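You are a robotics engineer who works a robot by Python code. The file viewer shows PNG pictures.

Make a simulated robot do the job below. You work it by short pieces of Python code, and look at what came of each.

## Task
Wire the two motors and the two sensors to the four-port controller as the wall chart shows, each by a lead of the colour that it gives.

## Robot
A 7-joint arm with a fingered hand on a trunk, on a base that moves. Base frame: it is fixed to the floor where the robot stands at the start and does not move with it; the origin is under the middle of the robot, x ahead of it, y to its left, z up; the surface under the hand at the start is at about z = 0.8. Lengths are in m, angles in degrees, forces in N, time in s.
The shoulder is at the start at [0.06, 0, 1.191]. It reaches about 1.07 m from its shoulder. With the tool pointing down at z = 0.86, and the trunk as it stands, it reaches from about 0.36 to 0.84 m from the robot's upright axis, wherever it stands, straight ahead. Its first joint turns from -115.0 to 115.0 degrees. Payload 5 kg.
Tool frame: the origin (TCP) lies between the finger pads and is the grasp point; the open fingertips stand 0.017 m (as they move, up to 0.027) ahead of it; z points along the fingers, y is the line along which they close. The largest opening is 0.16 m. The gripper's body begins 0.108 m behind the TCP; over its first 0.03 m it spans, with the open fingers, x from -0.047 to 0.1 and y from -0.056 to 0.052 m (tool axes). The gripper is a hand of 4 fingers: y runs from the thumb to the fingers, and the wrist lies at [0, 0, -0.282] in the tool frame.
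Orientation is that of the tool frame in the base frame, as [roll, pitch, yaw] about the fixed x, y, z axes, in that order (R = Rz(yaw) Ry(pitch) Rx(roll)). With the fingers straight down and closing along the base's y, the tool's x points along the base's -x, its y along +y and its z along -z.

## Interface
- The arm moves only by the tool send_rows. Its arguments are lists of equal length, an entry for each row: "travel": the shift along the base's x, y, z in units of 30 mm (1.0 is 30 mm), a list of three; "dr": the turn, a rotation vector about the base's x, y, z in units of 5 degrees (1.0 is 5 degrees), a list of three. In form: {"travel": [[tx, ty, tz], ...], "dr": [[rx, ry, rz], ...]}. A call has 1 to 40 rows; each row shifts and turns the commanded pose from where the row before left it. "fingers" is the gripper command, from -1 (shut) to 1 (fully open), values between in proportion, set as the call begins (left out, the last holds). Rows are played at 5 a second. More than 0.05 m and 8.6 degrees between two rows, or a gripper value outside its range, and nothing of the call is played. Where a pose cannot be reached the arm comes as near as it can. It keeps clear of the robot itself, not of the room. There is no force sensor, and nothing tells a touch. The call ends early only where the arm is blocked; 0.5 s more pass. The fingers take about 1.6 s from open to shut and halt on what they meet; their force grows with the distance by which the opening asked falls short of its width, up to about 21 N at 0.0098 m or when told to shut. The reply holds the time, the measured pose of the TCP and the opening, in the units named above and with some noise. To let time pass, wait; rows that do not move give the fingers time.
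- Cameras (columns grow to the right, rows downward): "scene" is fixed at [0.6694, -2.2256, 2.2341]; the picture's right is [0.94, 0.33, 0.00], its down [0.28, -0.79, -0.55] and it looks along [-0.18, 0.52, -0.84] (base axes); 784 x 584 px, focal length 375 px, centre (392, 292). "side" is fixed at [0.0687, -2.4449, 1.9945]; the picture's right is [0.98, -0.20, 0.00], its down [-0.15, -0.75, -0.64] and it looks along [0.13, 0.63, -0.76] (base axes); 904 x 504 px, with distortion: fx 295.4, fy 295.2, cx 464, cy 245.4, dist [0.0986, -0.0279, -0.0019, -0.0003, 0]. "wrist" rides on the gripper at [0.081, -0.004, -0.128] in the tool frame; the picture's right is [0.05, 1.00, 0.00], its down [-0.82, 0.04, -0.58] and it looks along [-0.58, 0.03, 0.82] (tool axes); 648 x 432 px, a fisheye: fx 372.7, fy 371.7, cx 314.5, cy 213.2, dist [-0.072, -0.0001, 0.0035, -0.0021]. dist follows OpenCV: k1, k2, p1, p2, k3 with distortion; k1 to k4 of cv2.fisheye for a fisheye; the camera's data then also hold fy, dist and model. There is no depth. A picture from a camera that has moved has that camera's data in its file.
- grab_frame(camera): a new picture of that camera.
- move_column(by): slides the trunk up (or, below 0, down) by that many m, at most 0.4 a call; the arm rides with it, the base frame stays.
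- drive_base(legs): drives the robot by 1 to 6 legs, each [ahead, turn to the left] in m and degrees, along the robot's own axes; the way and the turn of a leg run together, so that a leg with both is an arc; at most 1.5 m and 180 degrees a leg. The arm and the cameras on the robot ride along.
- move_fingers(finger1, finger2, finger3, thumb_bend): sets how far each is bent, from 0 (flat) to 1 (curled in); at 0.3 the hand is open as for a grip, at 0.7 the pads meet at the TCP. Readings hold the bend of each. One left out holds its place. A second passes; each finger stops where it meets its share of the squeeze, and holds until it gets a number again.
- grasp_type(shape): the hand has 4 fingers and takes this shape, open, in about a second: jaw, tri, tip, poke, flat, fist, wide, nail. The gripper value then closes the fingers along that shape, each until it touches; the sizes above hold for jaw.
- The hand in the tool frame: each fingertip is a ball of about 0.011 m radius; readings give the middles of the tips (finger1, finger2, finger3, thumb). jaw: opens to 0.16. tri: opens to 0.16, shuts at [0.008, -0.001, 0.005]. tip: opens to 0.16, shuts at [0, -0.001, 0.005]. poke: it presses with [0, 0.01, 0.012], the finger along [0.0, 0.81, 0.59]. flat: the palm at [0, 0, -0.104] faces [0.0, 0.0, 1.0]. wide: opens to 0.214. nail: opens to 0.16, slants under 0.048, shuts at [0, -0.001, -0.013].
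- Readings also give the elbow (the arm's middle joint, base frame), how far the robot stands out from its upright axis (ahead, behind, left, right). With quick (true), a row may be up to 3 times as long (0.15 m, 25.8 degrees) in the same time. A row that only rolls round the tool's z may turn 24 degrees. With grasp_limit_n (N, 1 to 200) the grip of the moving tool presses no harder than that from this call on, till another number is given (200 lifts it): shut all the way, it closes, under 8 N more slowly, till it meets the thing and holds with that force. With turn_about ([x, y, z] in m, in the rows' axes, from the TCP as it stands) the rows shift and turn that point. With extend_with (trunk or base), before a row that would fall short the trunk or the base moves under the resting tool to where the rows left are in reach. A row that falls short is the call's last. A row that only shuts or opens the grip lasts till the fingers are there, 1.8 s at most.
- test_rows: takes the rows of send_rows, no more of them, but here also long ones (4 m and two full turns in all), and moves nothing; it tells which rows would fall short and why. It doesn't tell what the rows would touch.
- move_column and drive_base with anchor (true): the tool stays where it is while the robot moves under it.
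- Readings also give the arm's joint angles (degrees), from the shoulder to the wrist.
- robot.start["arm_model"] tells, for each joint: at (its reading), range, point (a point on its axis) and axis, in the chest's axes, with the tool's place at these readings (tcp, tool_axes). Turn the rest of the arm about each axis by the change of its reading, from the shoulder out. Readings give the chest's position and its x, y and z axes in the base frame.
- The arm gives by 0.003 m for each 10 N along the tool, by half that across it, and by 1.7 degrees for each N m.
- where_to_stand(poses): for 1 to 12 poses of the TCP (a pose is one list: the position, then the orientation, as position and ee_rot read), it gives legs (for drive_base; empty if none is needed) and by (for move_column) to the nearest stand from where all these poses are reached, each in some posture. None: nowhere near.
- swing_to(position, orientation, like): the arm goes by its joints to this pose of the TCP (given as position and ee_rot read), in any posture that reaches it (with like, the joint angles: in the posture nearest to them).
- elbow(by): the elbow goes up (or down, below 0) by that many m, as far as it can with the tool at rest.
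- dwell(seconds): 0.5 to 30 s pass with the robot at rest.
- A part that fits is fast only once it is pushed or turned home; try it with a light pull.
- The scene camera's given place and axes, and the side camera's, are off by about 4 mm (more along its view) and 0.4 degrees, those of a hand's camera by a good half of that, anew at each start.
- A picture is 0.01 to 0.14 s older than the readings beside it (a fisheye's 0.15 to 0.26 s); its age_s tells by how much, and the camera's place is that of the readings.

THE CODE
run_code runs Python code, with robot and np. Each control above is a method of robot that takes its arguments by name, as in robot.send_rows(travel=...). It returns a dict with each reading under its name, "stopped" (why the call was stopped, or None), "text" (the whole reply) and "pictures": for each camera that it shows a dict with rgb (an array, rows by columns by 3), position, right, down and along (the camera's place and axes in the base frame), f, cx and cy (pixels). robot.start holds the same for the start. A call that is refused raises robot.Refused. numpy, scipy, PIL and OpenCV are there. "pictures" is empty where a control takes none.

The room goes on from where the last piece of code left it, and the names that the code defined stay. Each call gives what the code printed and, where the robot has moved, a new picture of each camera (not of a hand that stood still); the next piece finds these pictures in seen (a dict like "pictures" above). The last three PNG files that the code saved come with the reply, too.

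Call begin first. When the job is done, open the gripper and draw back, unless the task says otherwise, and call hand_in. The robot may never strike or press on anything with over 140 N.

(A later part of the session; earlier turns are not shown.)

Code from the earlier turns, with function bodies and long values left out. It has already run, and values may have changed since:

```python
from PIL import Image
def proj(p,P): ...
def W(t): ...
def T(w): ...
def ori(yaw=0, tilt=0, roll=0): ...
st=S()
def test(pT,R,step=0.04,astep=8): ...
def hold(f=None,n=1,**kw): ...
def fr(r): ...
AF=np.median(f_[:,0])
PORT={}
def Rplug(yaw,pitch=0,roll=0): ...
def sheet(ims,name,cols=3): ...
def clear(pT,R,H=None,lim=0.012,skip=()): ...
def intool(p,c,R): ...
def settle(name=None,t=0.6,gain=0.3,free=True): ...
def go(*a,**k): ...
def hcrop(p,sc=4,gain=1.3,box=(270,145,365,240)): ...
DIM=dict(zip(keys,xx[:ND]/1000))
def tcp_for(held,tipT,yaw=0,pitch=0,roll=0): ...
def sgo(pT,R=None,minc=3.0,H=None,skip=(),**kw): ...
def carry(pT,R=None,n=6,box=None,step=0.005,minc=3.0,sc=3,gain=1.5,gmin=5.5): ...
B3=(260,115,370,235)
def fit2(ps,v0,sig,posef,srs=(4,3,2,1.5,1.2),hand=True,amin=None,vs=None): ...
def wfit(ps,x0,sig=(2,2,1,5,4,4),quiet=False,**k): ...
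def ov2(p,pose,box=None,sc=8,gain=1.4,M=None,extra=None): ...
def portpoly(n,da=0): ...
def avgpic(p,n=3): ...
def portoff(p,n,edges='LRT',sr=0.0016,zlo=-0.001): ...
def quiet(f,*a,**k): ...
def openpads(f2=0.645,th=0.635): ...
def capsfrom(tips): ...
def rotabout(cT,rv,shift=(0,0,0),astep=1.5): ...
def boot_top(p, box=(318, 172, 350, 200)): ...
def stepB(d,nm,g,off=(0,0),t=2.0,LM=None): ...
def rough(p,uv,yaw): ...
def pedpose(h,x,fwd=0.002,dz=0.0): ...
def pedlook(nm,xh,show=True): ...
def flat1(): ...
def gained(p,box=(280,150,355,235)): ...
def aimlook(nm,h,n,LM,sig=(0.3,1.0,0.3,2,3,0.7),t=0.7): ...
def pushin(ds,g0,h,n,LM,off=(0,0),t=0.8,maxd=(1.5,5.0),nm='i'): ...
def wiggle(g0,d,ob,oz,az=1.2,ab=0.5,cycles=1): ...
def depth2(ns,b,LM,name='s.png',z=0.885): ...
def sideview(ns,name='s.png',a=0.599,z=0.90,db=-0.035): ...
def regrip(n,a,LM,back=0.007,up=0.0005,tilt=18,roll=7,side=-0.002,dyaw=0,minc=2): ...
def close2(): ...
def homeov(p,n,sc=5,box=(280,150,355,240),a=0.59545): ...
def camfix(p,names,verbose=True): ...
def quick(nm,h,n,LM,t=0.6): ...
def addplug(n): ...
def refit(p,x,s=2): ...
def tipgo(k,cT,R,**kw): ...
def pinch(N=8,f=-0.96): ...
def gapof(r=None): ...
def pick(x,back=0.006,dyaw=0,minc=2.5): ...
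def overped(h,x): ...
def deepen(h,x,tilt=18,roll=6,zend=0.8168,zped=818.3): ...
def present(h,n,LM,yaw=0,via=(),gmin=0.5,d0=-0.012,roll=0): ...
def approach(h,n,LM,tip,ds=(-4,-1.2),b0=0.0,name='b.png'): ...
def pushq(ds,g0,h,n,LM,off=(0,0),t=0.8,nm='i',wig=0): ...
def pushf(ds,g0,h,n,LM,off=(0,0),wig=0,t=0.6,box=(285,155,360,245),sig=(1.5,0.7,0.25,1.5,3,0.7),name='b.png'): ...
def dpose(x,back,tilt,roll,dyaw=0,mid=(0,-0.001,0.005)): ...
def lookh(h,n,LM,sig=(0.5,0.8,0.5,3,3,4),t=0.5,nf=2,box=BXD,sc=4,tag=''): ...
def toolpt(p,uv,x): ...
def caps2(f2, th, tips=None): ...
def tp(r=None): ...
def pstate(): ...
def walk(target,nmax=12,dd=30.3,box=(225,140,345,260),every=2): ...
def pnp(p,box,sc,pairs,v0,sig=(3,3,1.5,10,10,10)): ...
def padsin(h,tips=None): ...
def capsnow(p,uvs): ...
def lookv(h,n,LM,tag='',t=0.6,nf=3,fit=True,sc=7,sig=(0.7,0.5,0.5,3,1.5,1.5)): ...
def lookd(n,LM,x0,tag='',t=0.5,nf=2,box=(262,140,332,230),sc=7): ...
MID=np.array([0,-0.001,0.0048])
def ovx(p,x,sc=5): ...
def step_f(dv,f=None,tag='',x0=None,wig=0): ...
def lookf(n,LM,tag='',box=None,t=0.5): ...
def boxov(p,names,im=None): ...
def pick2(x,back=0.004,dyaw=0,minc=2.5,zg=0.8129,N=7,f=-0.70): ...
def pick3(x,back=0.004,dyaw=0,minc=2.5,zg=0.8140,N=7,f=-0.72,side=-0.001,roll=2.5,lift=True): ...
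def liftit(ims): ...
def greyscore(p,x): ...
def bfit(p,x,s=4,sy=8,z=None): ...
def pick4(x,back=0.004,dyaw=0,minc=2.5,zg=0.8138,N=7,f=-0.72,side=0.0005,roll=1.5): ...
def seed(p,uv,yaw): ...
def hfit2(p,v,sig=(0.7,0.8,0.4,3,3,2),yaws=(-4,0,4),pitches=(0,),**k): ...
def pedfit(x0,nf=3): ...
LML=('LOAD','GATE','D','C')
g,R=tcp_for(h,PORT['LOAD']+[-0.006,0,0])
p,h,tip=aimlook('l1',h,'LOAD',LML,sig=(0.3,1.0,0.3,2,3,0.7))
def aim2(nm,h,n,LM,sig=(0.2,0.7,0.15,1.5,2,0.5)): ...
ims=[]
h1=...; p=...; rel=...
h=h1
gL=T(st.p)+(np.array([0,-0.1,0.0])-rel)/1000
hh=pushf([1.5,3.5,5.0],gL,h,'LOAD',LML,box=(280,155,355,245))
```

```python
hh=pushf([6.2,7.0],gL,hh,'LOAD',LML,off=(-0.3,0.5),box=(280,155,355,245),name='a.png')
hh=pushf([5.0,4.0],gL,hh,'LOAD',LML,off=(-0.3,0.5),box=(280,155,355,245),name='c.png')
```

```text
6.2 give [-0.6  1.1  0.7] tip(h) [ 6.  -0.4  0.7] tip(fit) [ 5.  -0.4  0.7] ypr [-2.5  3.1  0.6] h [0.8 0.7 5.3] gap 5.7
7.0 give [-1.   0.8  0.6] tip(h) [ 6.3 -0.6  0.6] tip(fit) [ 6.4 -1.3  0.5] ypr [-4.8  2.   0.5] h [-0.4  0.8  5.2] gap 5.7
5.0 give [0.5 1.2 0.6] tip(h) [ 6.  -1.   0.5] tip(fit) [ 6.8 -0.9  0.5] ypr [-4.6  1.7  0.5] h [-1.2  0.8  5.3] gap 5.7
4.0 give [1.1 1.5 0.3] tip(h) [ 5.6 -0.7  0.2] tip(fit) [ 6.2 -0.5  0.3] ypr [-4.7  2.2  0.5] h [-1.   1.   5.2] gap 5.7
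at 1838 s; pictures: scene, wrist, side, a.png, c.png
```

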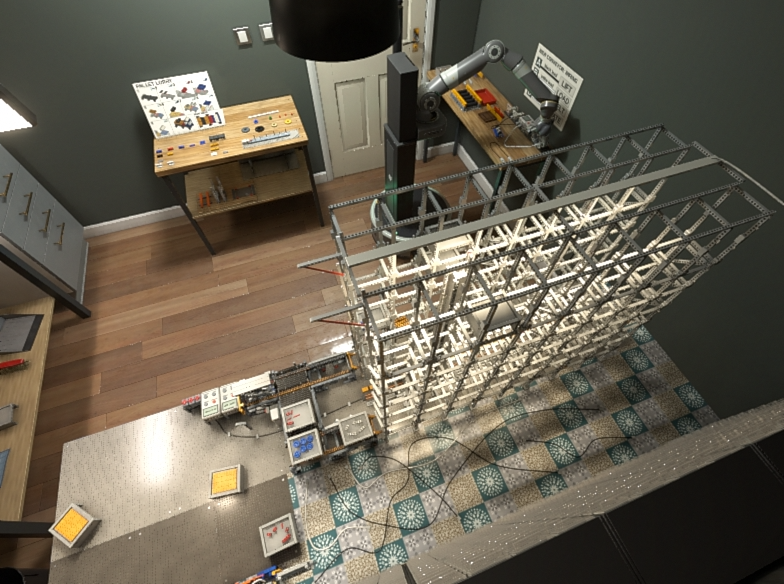

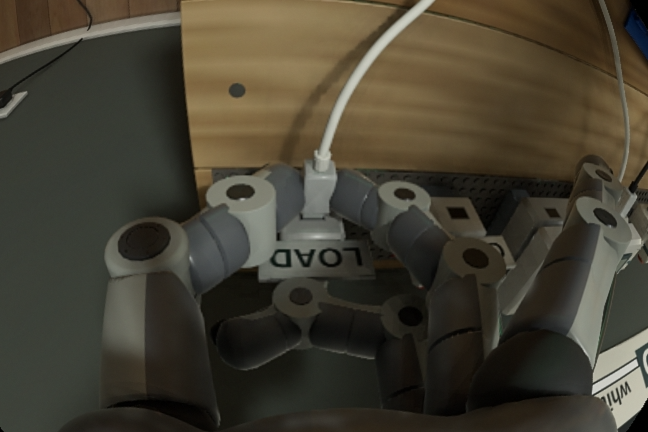

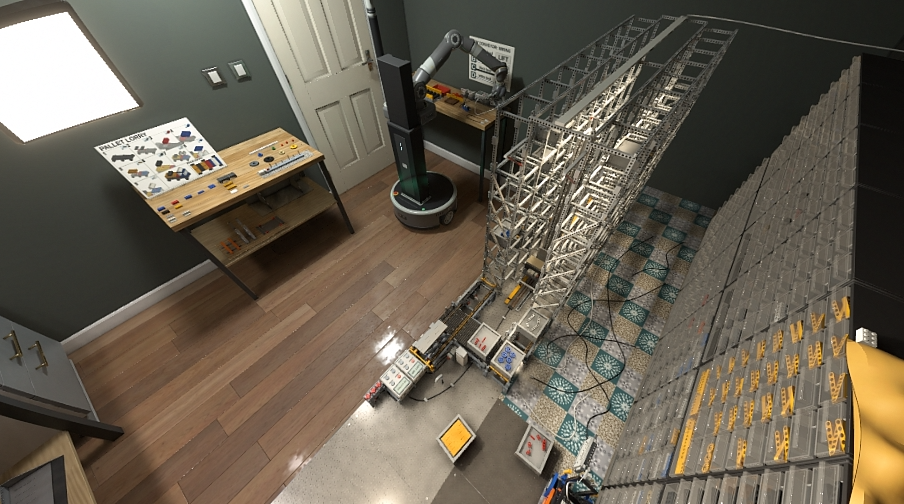

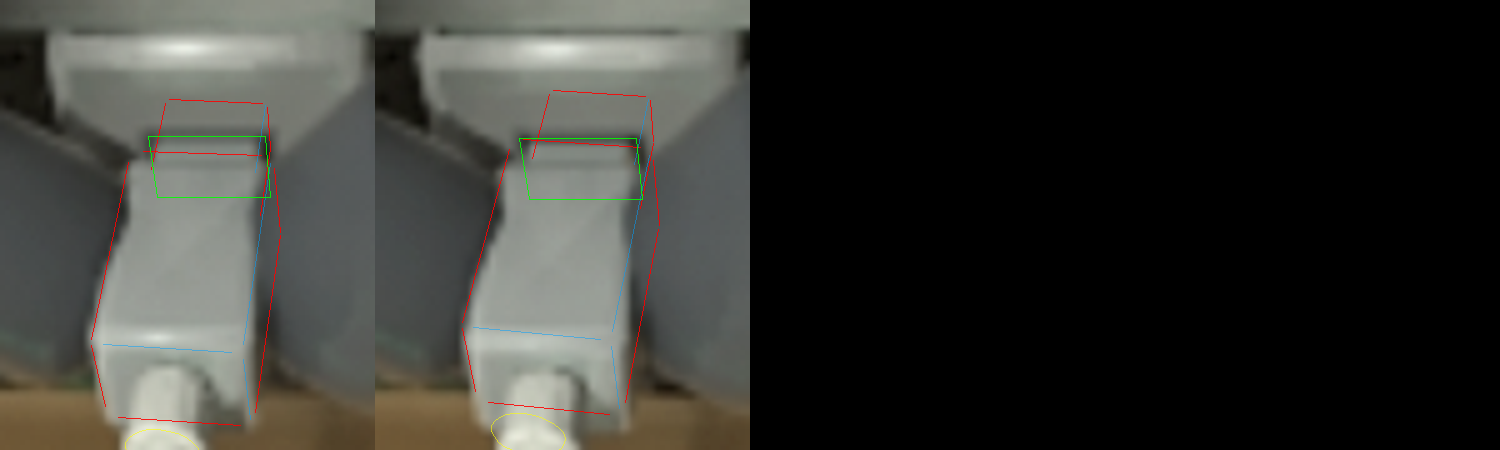

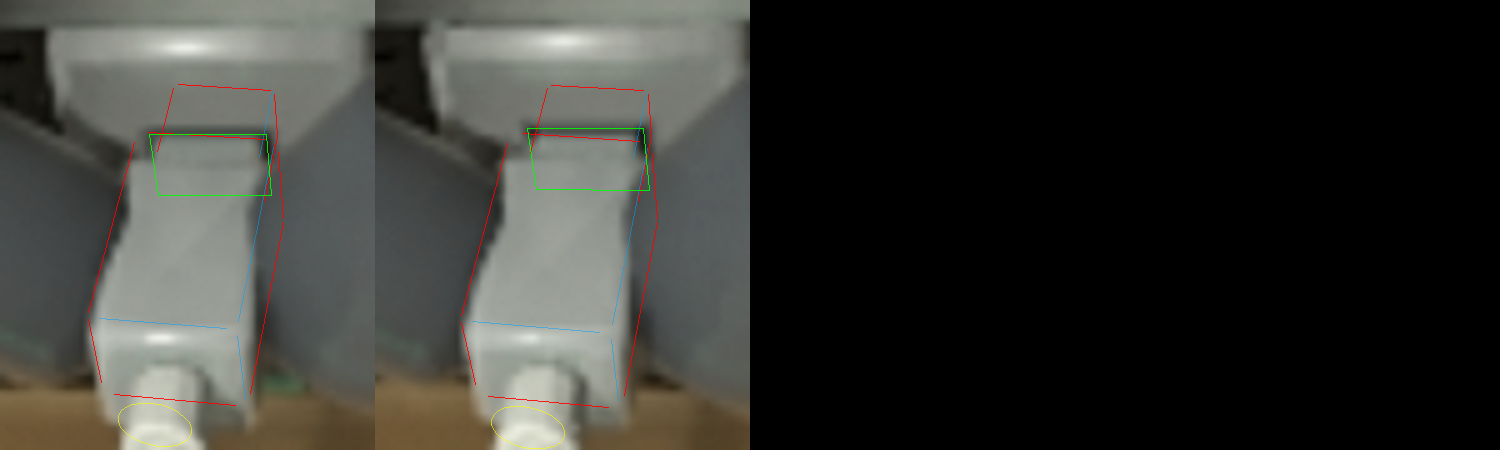

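```python
go(gL+np.array([6.2,-0.5,0.5])/1000,step=0.001)
hold(None,1,grasp_limit_n=200); print(tp())
openpads(); print(tp())
print(clear(T(st.p),st.R,capsfrom(st.last['fingertips']),lim=0.006))
go(T(st.p)+[-0.006,0,0.006],step=0.003); go(T(st.p)+[-0.012,0,0.004],step=0.004)
p=lookd('LOAD',LML,[591,0,0,0,0,0],'free',box=(270,150,365,260),sc=6,nf=3); sheet([lookd.im,lookd.raw],'b.png',2)
```

```text
f2 [14.1  5.8] th [-15.6   2.8] dist 29.9 ang 5.8 bend [0.0, 0.68, 1.0, 0.68]
f2 [23.   6.5] th [-26.8   4.2] dist 49.9 ang 2.6 bend [0.0, 0.64, 1.0, 0.63]
{'f2/LOAD': 4.5, 'th/LOAD': 5.9, 'f3/LOADlab': 0.8, 'th/LOADlab': 4.9}
free give [0.1 0.5 0.8] tip [ 3.4 -1.  -0.1] ypr [-2.9 -2.6 -3.5] pads [-17.1  20.5  10.5] [-13.4 -28.9   5.2] dist 49.9 s 144
at 1843 s; pictures: scene, wrist, side, b.png
```

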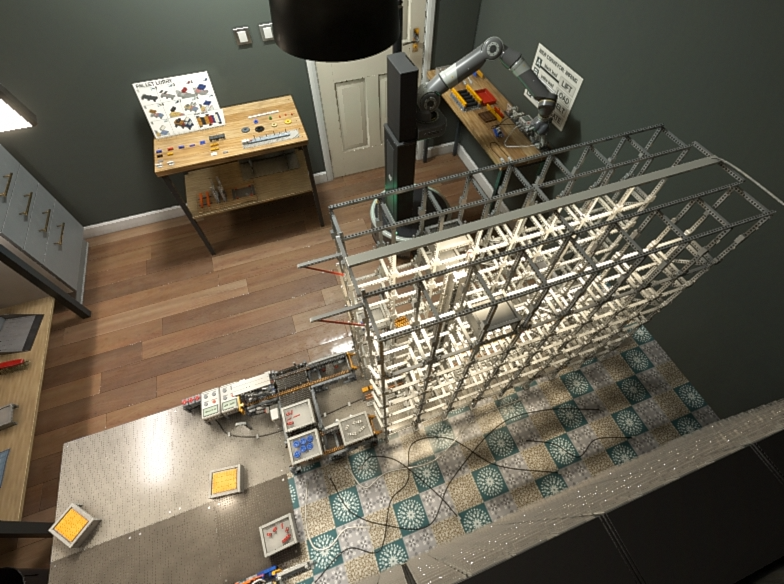

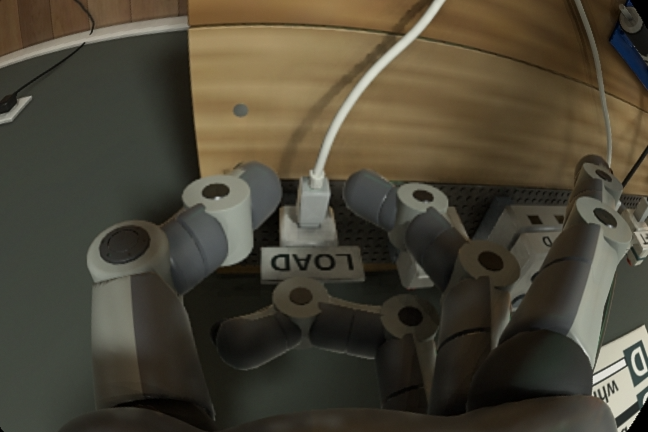

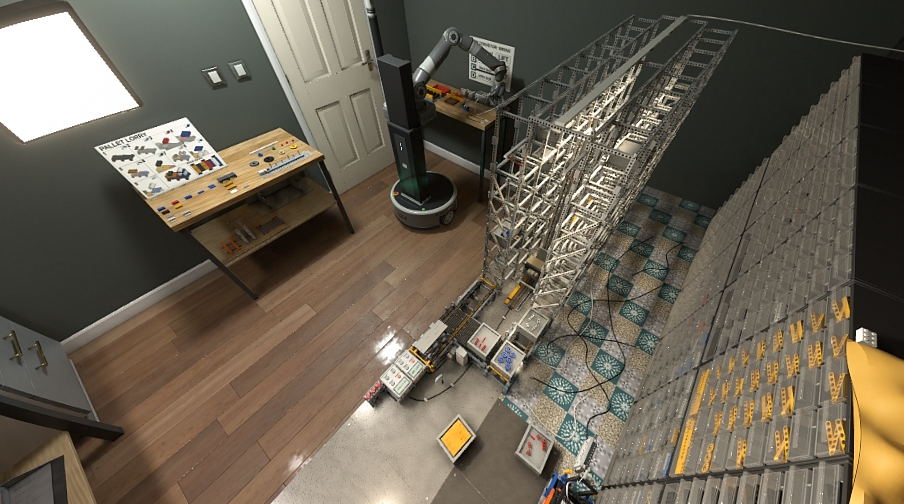

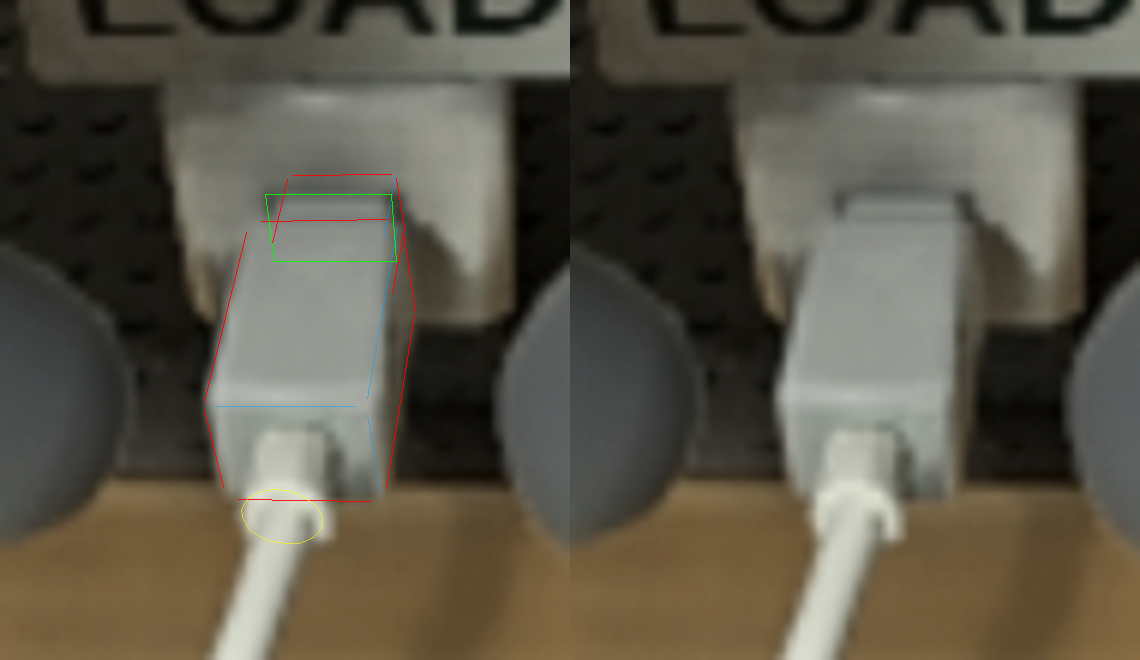

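```python
def forkset(n,x,LM,roll=30,tilt=20,pre=0.03):
    Rf=ori(0,tilt,roll); zt=T(Rf@np.array([0,0,1.0]))
    rear=T(W(np.array(x[:3])/1000)+Rplug(*x[3:])@np.array([-0.01085,0,0])); gF=rear+[-0.0125,0,0]-T(Rf@MID)
    t=np.array(st.last['fingertips']); tc=t.copy(); tc[1]=[0,0.011,0.004]; tc[3]=[0,-0.015,0.003]; tc[0]=[0.03,0.099,0.002]; tc[2]=[-0.03,0.099,0.002]
    print('open',clear(gF,Rf,capsfrom(t),lim=0.008),'home',clear(gF+[0.009,0,0],Rf,capsfrom(tc),lim=0.008)); print(test(gF,Rf)[:60])
    sgo(gF-zt*pre,Rf,step=0.008,astep=3,minc=3); sgo(gF,Rf,step=0.004,minc=1.5)
    for k in range(3):
        p=avgpic(quiet(settle,'lh',gain=0,t=0.7),2); camfix(p,LM,False); e=gF-T(p['tcp']); print('err',np.round(e*1000,2),camfix.used)
        if np.abs(e).max()<0.0006: break
        go(T(st.p)+np.clip(e*0.8,-0.002,0.002),step=0.002)
    bx=(265,150,365,260); ims=[ov2(gained(p),(W(np.array(x[:3])/1000),Rplug(*x[3:])),box=bx,sc=5,gain=1.0,extra=[portpoly(n)])]
    for f in (-0.80,-0.86): hold(f,2); st.last=robot.dwell(seconds=0.5)
    p=avgpic(quiet(settle,'lh',gain=0,t=0.5),2); camfix(p,LM,False); print(tp(),*padsin(intool(p,W(np.array(x[:3])/1000),Rplug(*x[3:]))))
    ims.append(ov2(gained(p),(W(np.array(x[:3])/1000),Rplug(*x[3:])),box=bx,sc=5,gain=1.0,extra=[portpoly(n)])); sheet(ims,'a.png',2); return p
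xL=np.array([590.9,PORT['LOAD'][1]*1000+0.2,PORT['LOAD'][2]*1000+0.2,-1.5,-1,0])
sgo([0.545,-0.605,0.885],step=0.01,minc=3)
r=hold(-0.70,6,grasp_limit_n=200); fr(r)
st.last=robot.move_fingers(finger1=0,finger3=0); flat1()
p=forkset('LOAD',xL,LML,roll=28)
```

```text
w 0.0244 bend [0.02, 0.64, 0.02, 0.63] tips [[0.0298, 0.1246, -0.0149], [-0.0008, 0.0222, 0.0062], [-0.0299, 0.1251, -0.0153], [-0.0001, -0.0248, 0.0037]] None
w 0.1404 bend [0.0, 0.64, 0.01, 0.63] tips [[0.0303, 0.1262, -0.0171], [-0.0008, 0.0222, 0.0062], [-0.0299, 0.1253, -0.0162], [-0.0001, -0.0248, 0.0037]] None
open {} home {}
every row is in reach
fingertips at the last pose, as now be
err [ 0.66 -1.   -1.16] ['D', 'C']
err [-0.86 -1.22  0.39] ['D', 'C']
err [0.93 0.1  0.31] ['D', 'C']
f2 [15.5  7.1] th [-18.    4.2] dist 33.6 ang 4.9 bend [0.01, 0.67, 0.02, 0.67] [-23.4  14.7   6.1] [-23.5 -16.2  -7.2]
at 1859 s; pictures: scene, wrist, side, a.png
```

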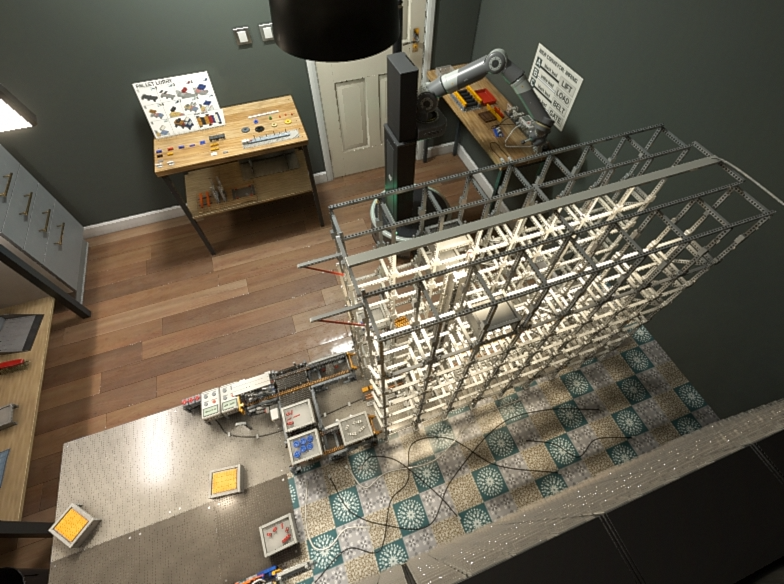

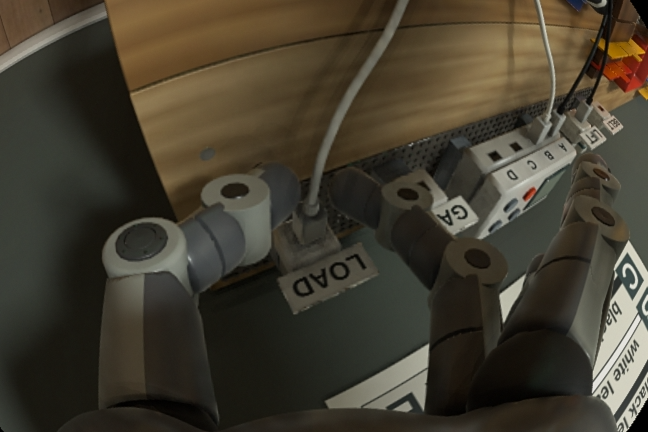

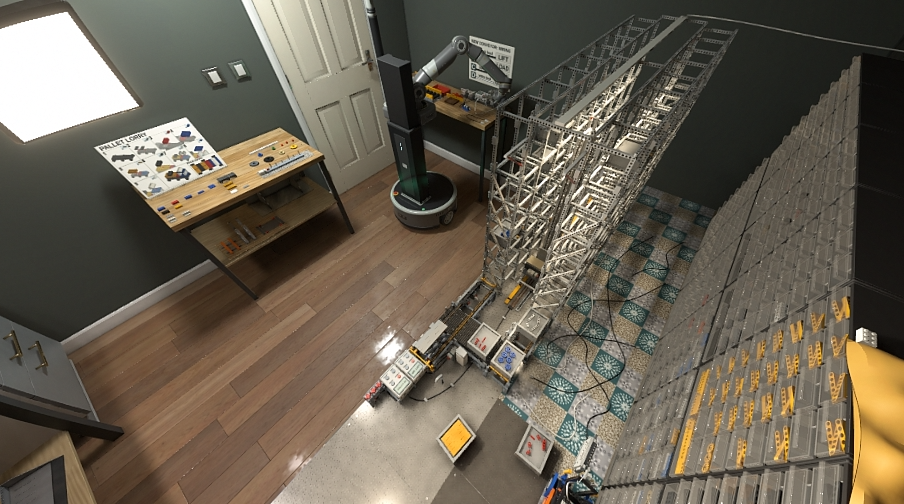

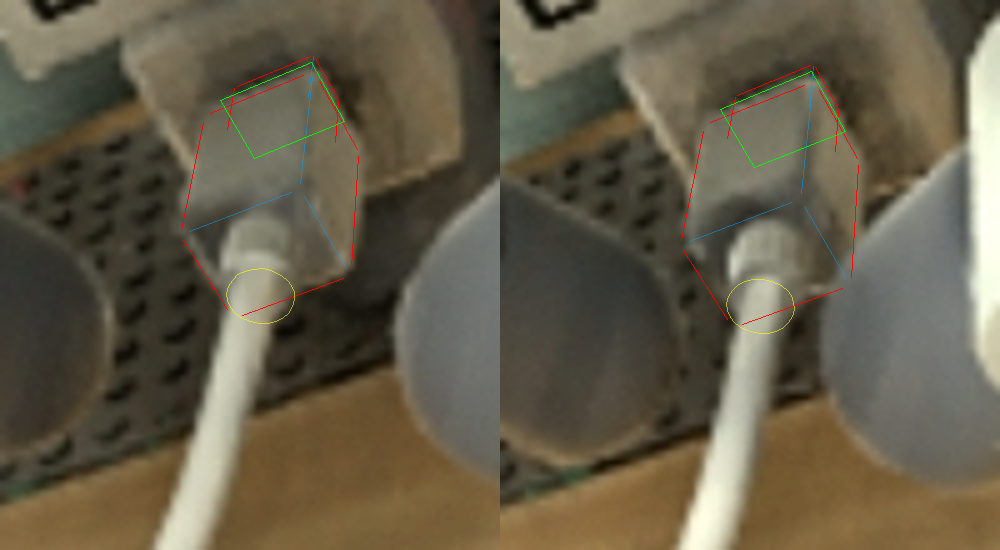

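```python
bx=(265,150,365,260)
p=lookd('LOAD',LML,xL,'pre',box=bx,sc=5,nf=3); ims=[lookd.im]
hh=p['h']; pads=padsin(hh); mid=(pads[0]+pads[1])/2; print('mid',mid)
dv=Rplug(*p['x'][3:])@(np.array([-22.3,-0.7,-0.4])-mid); dv=np.clip(T(dv),-2,2); print(dv)
go(T(st.p)+dv/1000,step=0.001); hold(-0.92,2)
p=lookd('LOAD',LML,p['x'],'cl',box=bx,sc=5,nf=3); ims.append(lookd.im); p=lookf('LOAD',LML,'f'); sheet(ims+[lookd.raw],'b.png',3)
```

```text
pre give [-1.2  1.2  0.8] tip [ 4.8 -0.7 -0.2] ypr [-2.1 -2.  -1.3] pads [-24.8  14.5   5.8] [-24.5 -16.1  -8.2] dist 33.6 s 167
mid [-24.65  -0.8   -1.2 ]
[2.         0.03028634 0.71652137]
cl give [-1.7  0.8  1.2] tip [ 4.2 -0.6 -0. ] ypr [-1.1 -2.3 -1.6] pads [-23.7  10.    5.5] [-23.  -13.3  -6.2] dist 26.1 s 112
f give [-1.7  0.9  1.3] fork [-37.8  -0.3   2. ] dist 27.6 ['D', 'C']
at 1862 s; pictures: scene, wrist, side, b.png
```

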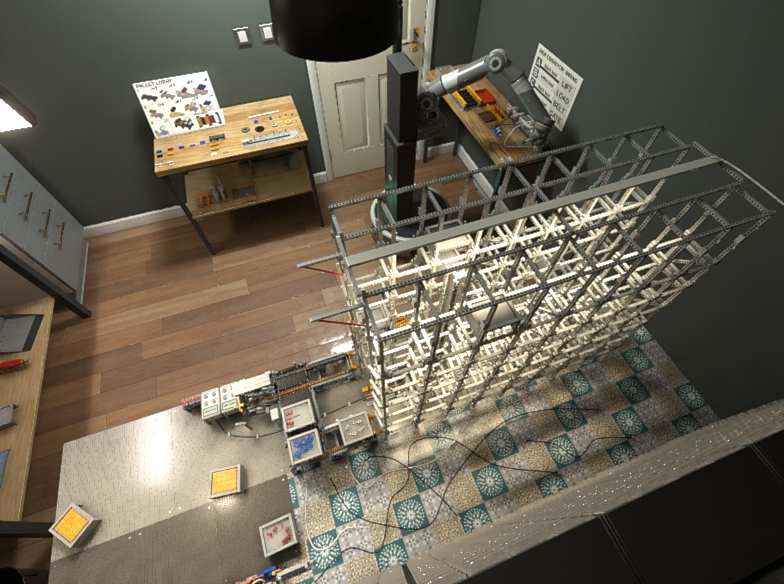

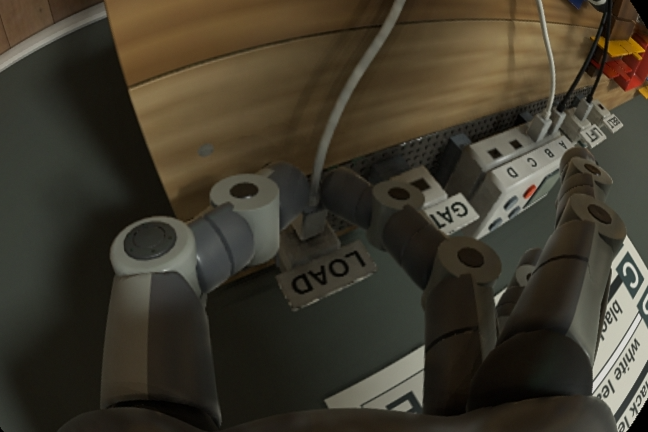

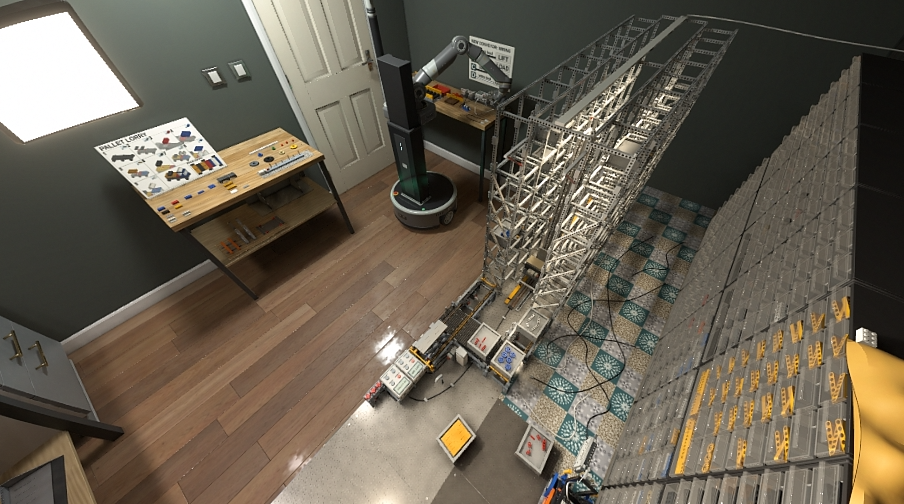

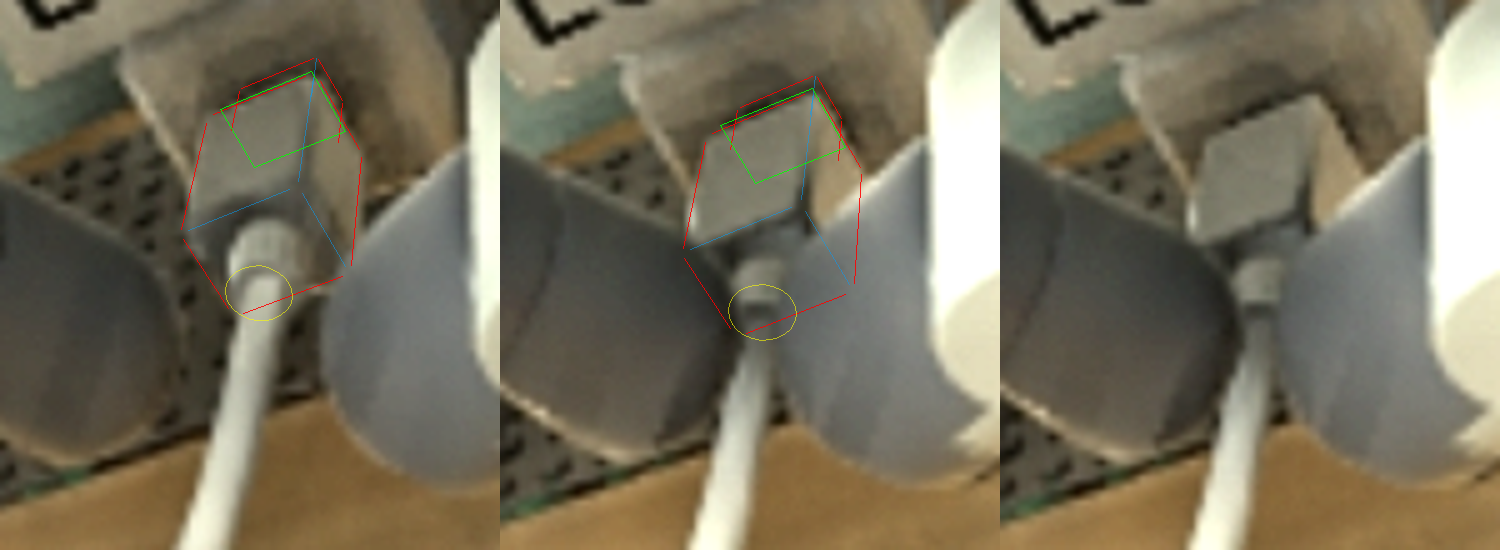

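```python
def forkpush(n,LM,gP,ds,ob=0,oz=0,lim=-5.2,az=1.1,name='a.png'):
    ims=[]
    for d in ds:
        wiggle(gP,d,ob,oz,az=az,ab=0.3); p=lookf(n,LM,d); ims.append(lookf.im)
        if p['give'][0]<lim or abs(p['fork'][1:]).max()>3: break
    sheet(ims[-4:],name,4); return p
go(T(st.p)+np.array([1.0,0.2,-1.4])/1000,step=0.0007); gP=T(st.p).copy(); p=lookf('LOAD',LML,0)
p=forkpush('LOAD',LML,gP,(1.5,3,4.5,6))
```

```text
0 give [-1.2  1.5  1. ] fork [-36.3   0.5   0.3] dist 30.2 ['D', 'C']
1.5 give [-1.7  1.8  1. ] fork [-35.3   0.8   0.3] dist 30.2 ['D', 'C']
3 give [-2.3  1.1  1.9] fork [-34.5   0.1   1.2] dist 30.4 ['GATE', 'D', 'C']
4.5 give [-3.1  0.7  1.3] fork [-33.7  -0.3   0.7] dist 29.9 ['GATE', 'D', 'C']
6 give [-3.2  1.1  1.7] fork [-32.3   0.1   1. ] dist 28.3 ['GATE', 'D']
at 1878 s; pictures: scene, wrist, side, a.png
```

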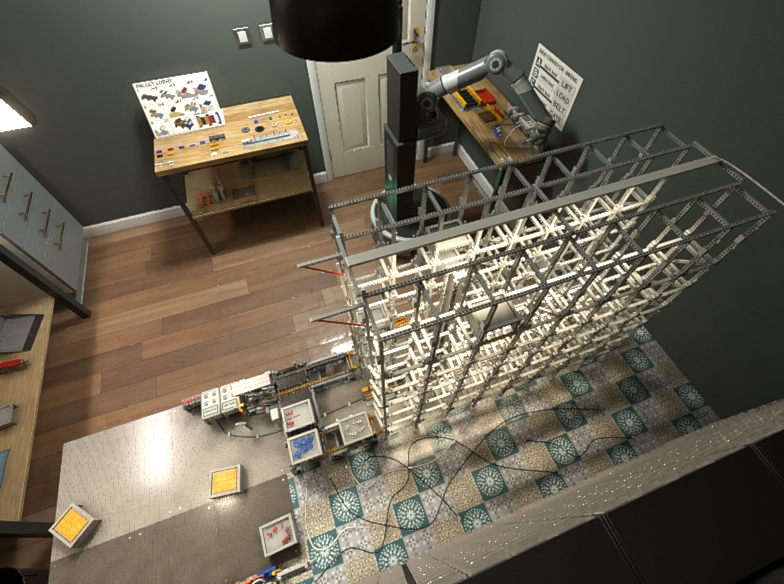

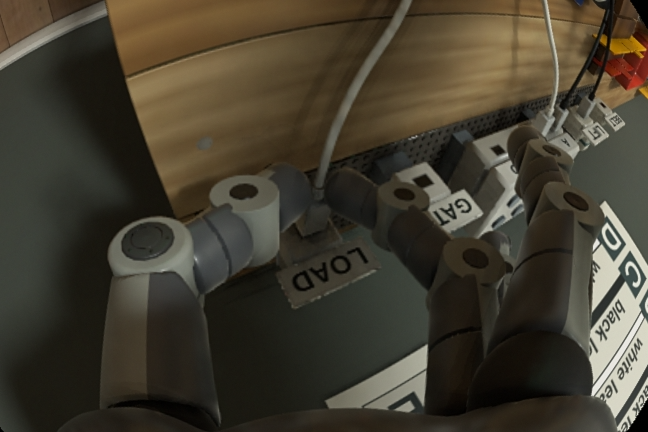

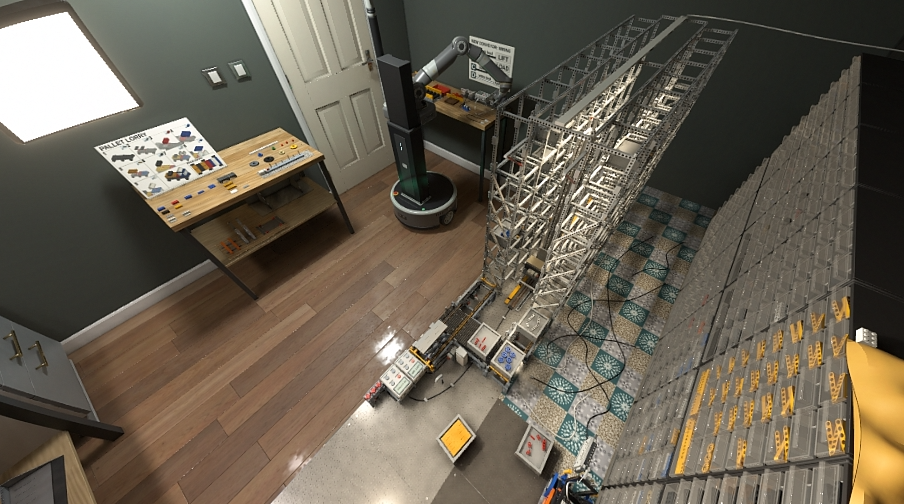

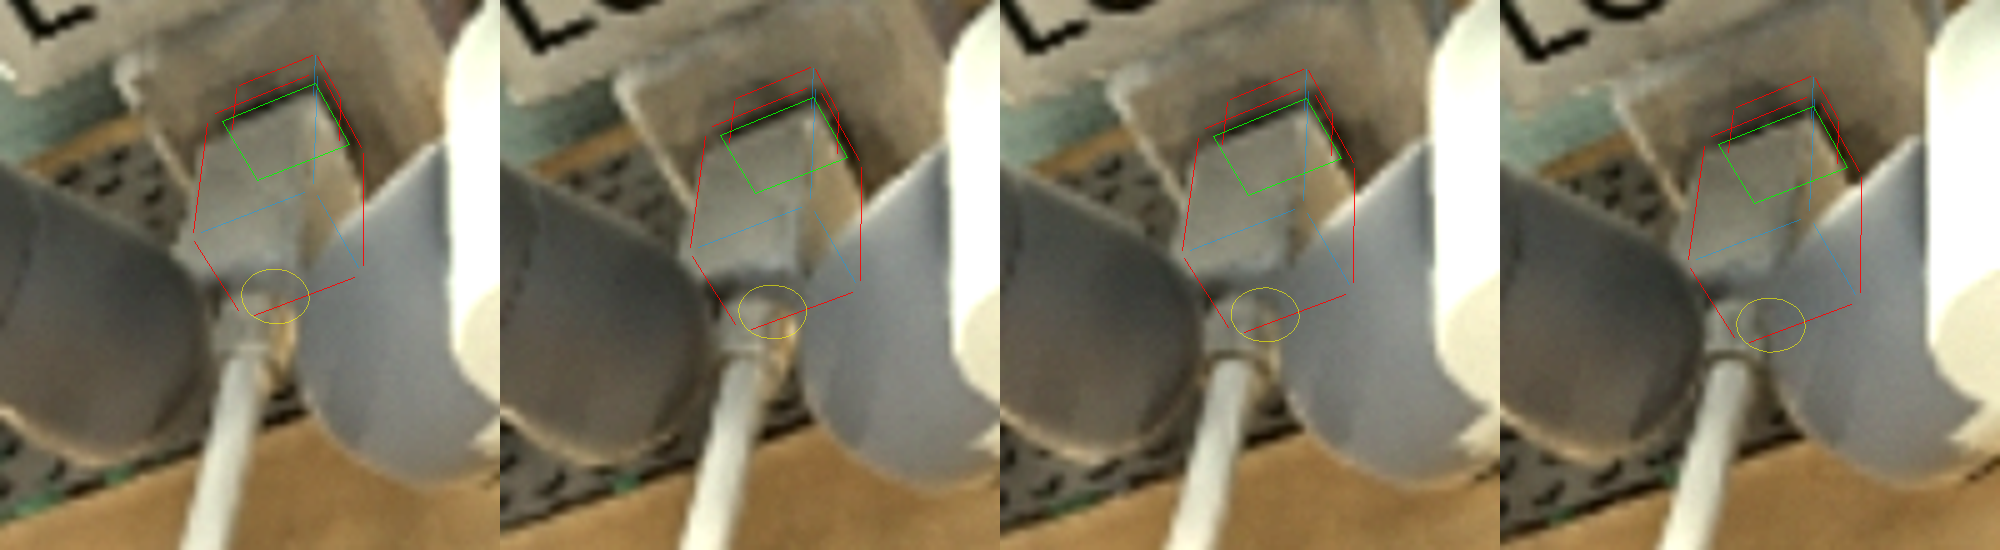

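```python
go(gP+np.array([3.0,0,0])/1000,step=0.001)
r=hold(-0.72,3); st.last=robot.move_fingers(finger1=0,finger3=0); flat1()
zt=T(st.R@np.array([0,0,1.0])); go(T(st.p)-zt*0.006+[-0.002,0,0],step=0.003)
p=avgpic(quiet(settle,'lh',gain=0,t=0.7),5); camfix(p,LML); q=gained(p); ims=[]
def portfit(p,n,a0=591,ypts=((0,0),(0,4),(0,7),(-3,4),(-3,7),(-3,0),(3,0),(3,4),(0,-4),(-3,-4)),das=(0,),sa=1.5):
    q=gained(p); res=[]
    for yw,pt in ypts:
      for da in das:
        xi=[a0+da,PORT[n][1]*1000-0.28*yw,PORT[n][2]*1000-0.28*pt,yw,pt,0]
        x=wfit([q],xi,sig=(sa,0.4,0.5,2,2,2.5),amin=AF-0.001,srs=(3,2,1.5,1.2),quiet=True); res.append((fit2.n/(fit2.med+0.1),x))
    res.sort(key=lambda r:-r[0])
    for s,x in res[:3]: print('  s %.0f'%s,np.round(x,1),'tip',np.round((T(W(x[:3]/1000)+Rplug(*x[3:])@np.array([0.01895,0,0]))-PORT[n])*1000,1))
    return res[0][1]
xL=portfit(p,'LOAD'); sheet([ov2(q,(W(xL[:3]/1000),Rplug(*xL[3:])),box=bx,sc=6,gain=1.0,extra=[portpoly('LOAD')]),hcrop(q,6,1.0,bx)],'b.png',2)
```

```text
w 0.1406 bend [0.0, 0.64, 0.02, 0.64] tips [[0.0299, 0.1278, -0.0164], [-0.0003, 0.0227, 0.0059], [-0.0298, 0.1225, -0.0138], [-0.0003, -0.0239, 0.0035]] None
   cam shift [0.85 0.15 0.45] true-cmd [-0.16  1.86  1.45] ['GATE', 'D', 'C']
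  s 154 [ 590.5 -600.3  838.4   -1.4   -3.9   -0.9] tip [ 3.2 -0.2 -0.5]
  s 150 [ 588.5 -600.3  838.5   -5.7    2.1   -0.6] tip [ 1.1 -1.5  1.6]
  s 141 [ 590.1 -600.6  838.8   -0.6   -4.5   -0.7] tip [ 2.7 -0.2 -0.3]
at 1885 s; pictures: scene, wrist, side, b.png
```

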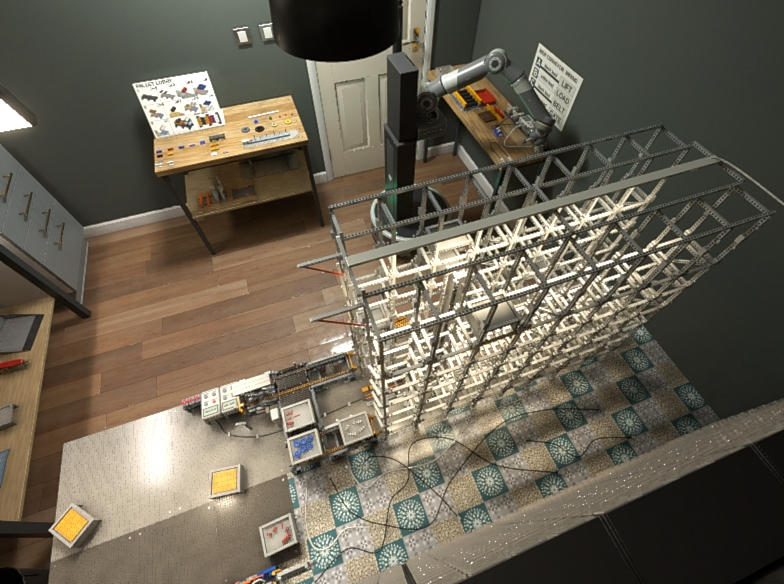

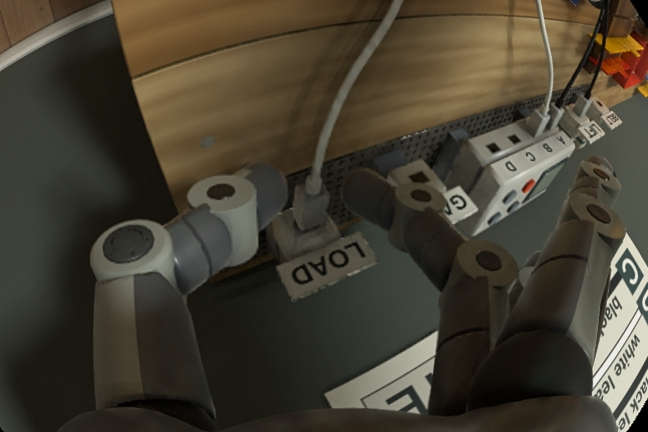

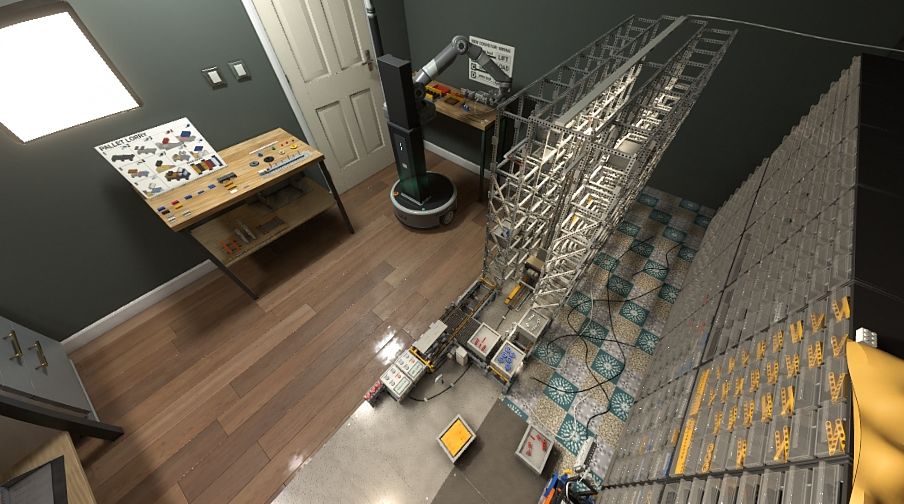

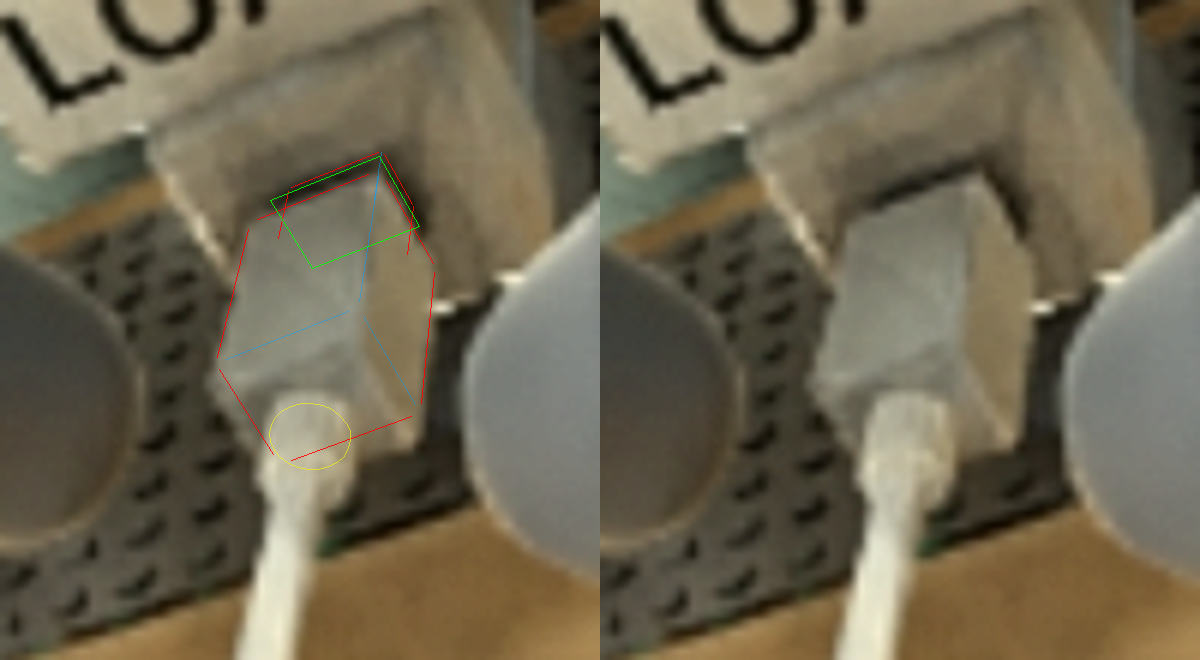

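```python
import inspect
p=avgpic(quiet(settle,'lh',gain=0,t=0.5),4); camfix(p,LML,False); print(camfix.used, T(p['tcp']), DIM)
q=gained(p)
Image.fromarray(q['rgb']).resize((1296,864),Image.BICUBIC).save('a.png')
c=proj(p,W(np.r_[0.59,PORT['LOAD'][1:]])[None])[0]; print(c)
bx=(int(c[0]-45),int(c[1]-50),int(c[0]+45),int(c[1]+50))
ims=[Image.fromarray(q['rgb']).crop(bx).resize((90*6,100*6),Image.BICUBIC)]
x0=np.array([590,PORT['LOAD'][1]*1000+1.2,PORT['LOAD'][2]*1000-0.7,-4,2.5,0])
ims.append(ov2(q,(W(x0[:3]/1000),Rplug(*x0[3:])),box=bx,sc=6,gain=1.0,extra=[portpoly('LOAD')]))
sheet(ims,'b.png',2)
```

```text
['GATE', 'D', 'C'] [ 0.56828684 -0.6035945   0.84780997] {'L': 0.0217, 'W': np.float64(0.012799091533018774), 'H': np.float64(0.011075877361825743), 'l': 0.0081, 'w': np.float64(0.009308691072152991), 'h': 0.0062, 'r': np.float64(0.0012113528574884099), 'rn': np.float64(0.0004), 'oz': 0.0}
[308.07791398 205.5424349 ]
at 1886 s; pictures: scene, wrist, side, a.png, b.png
```

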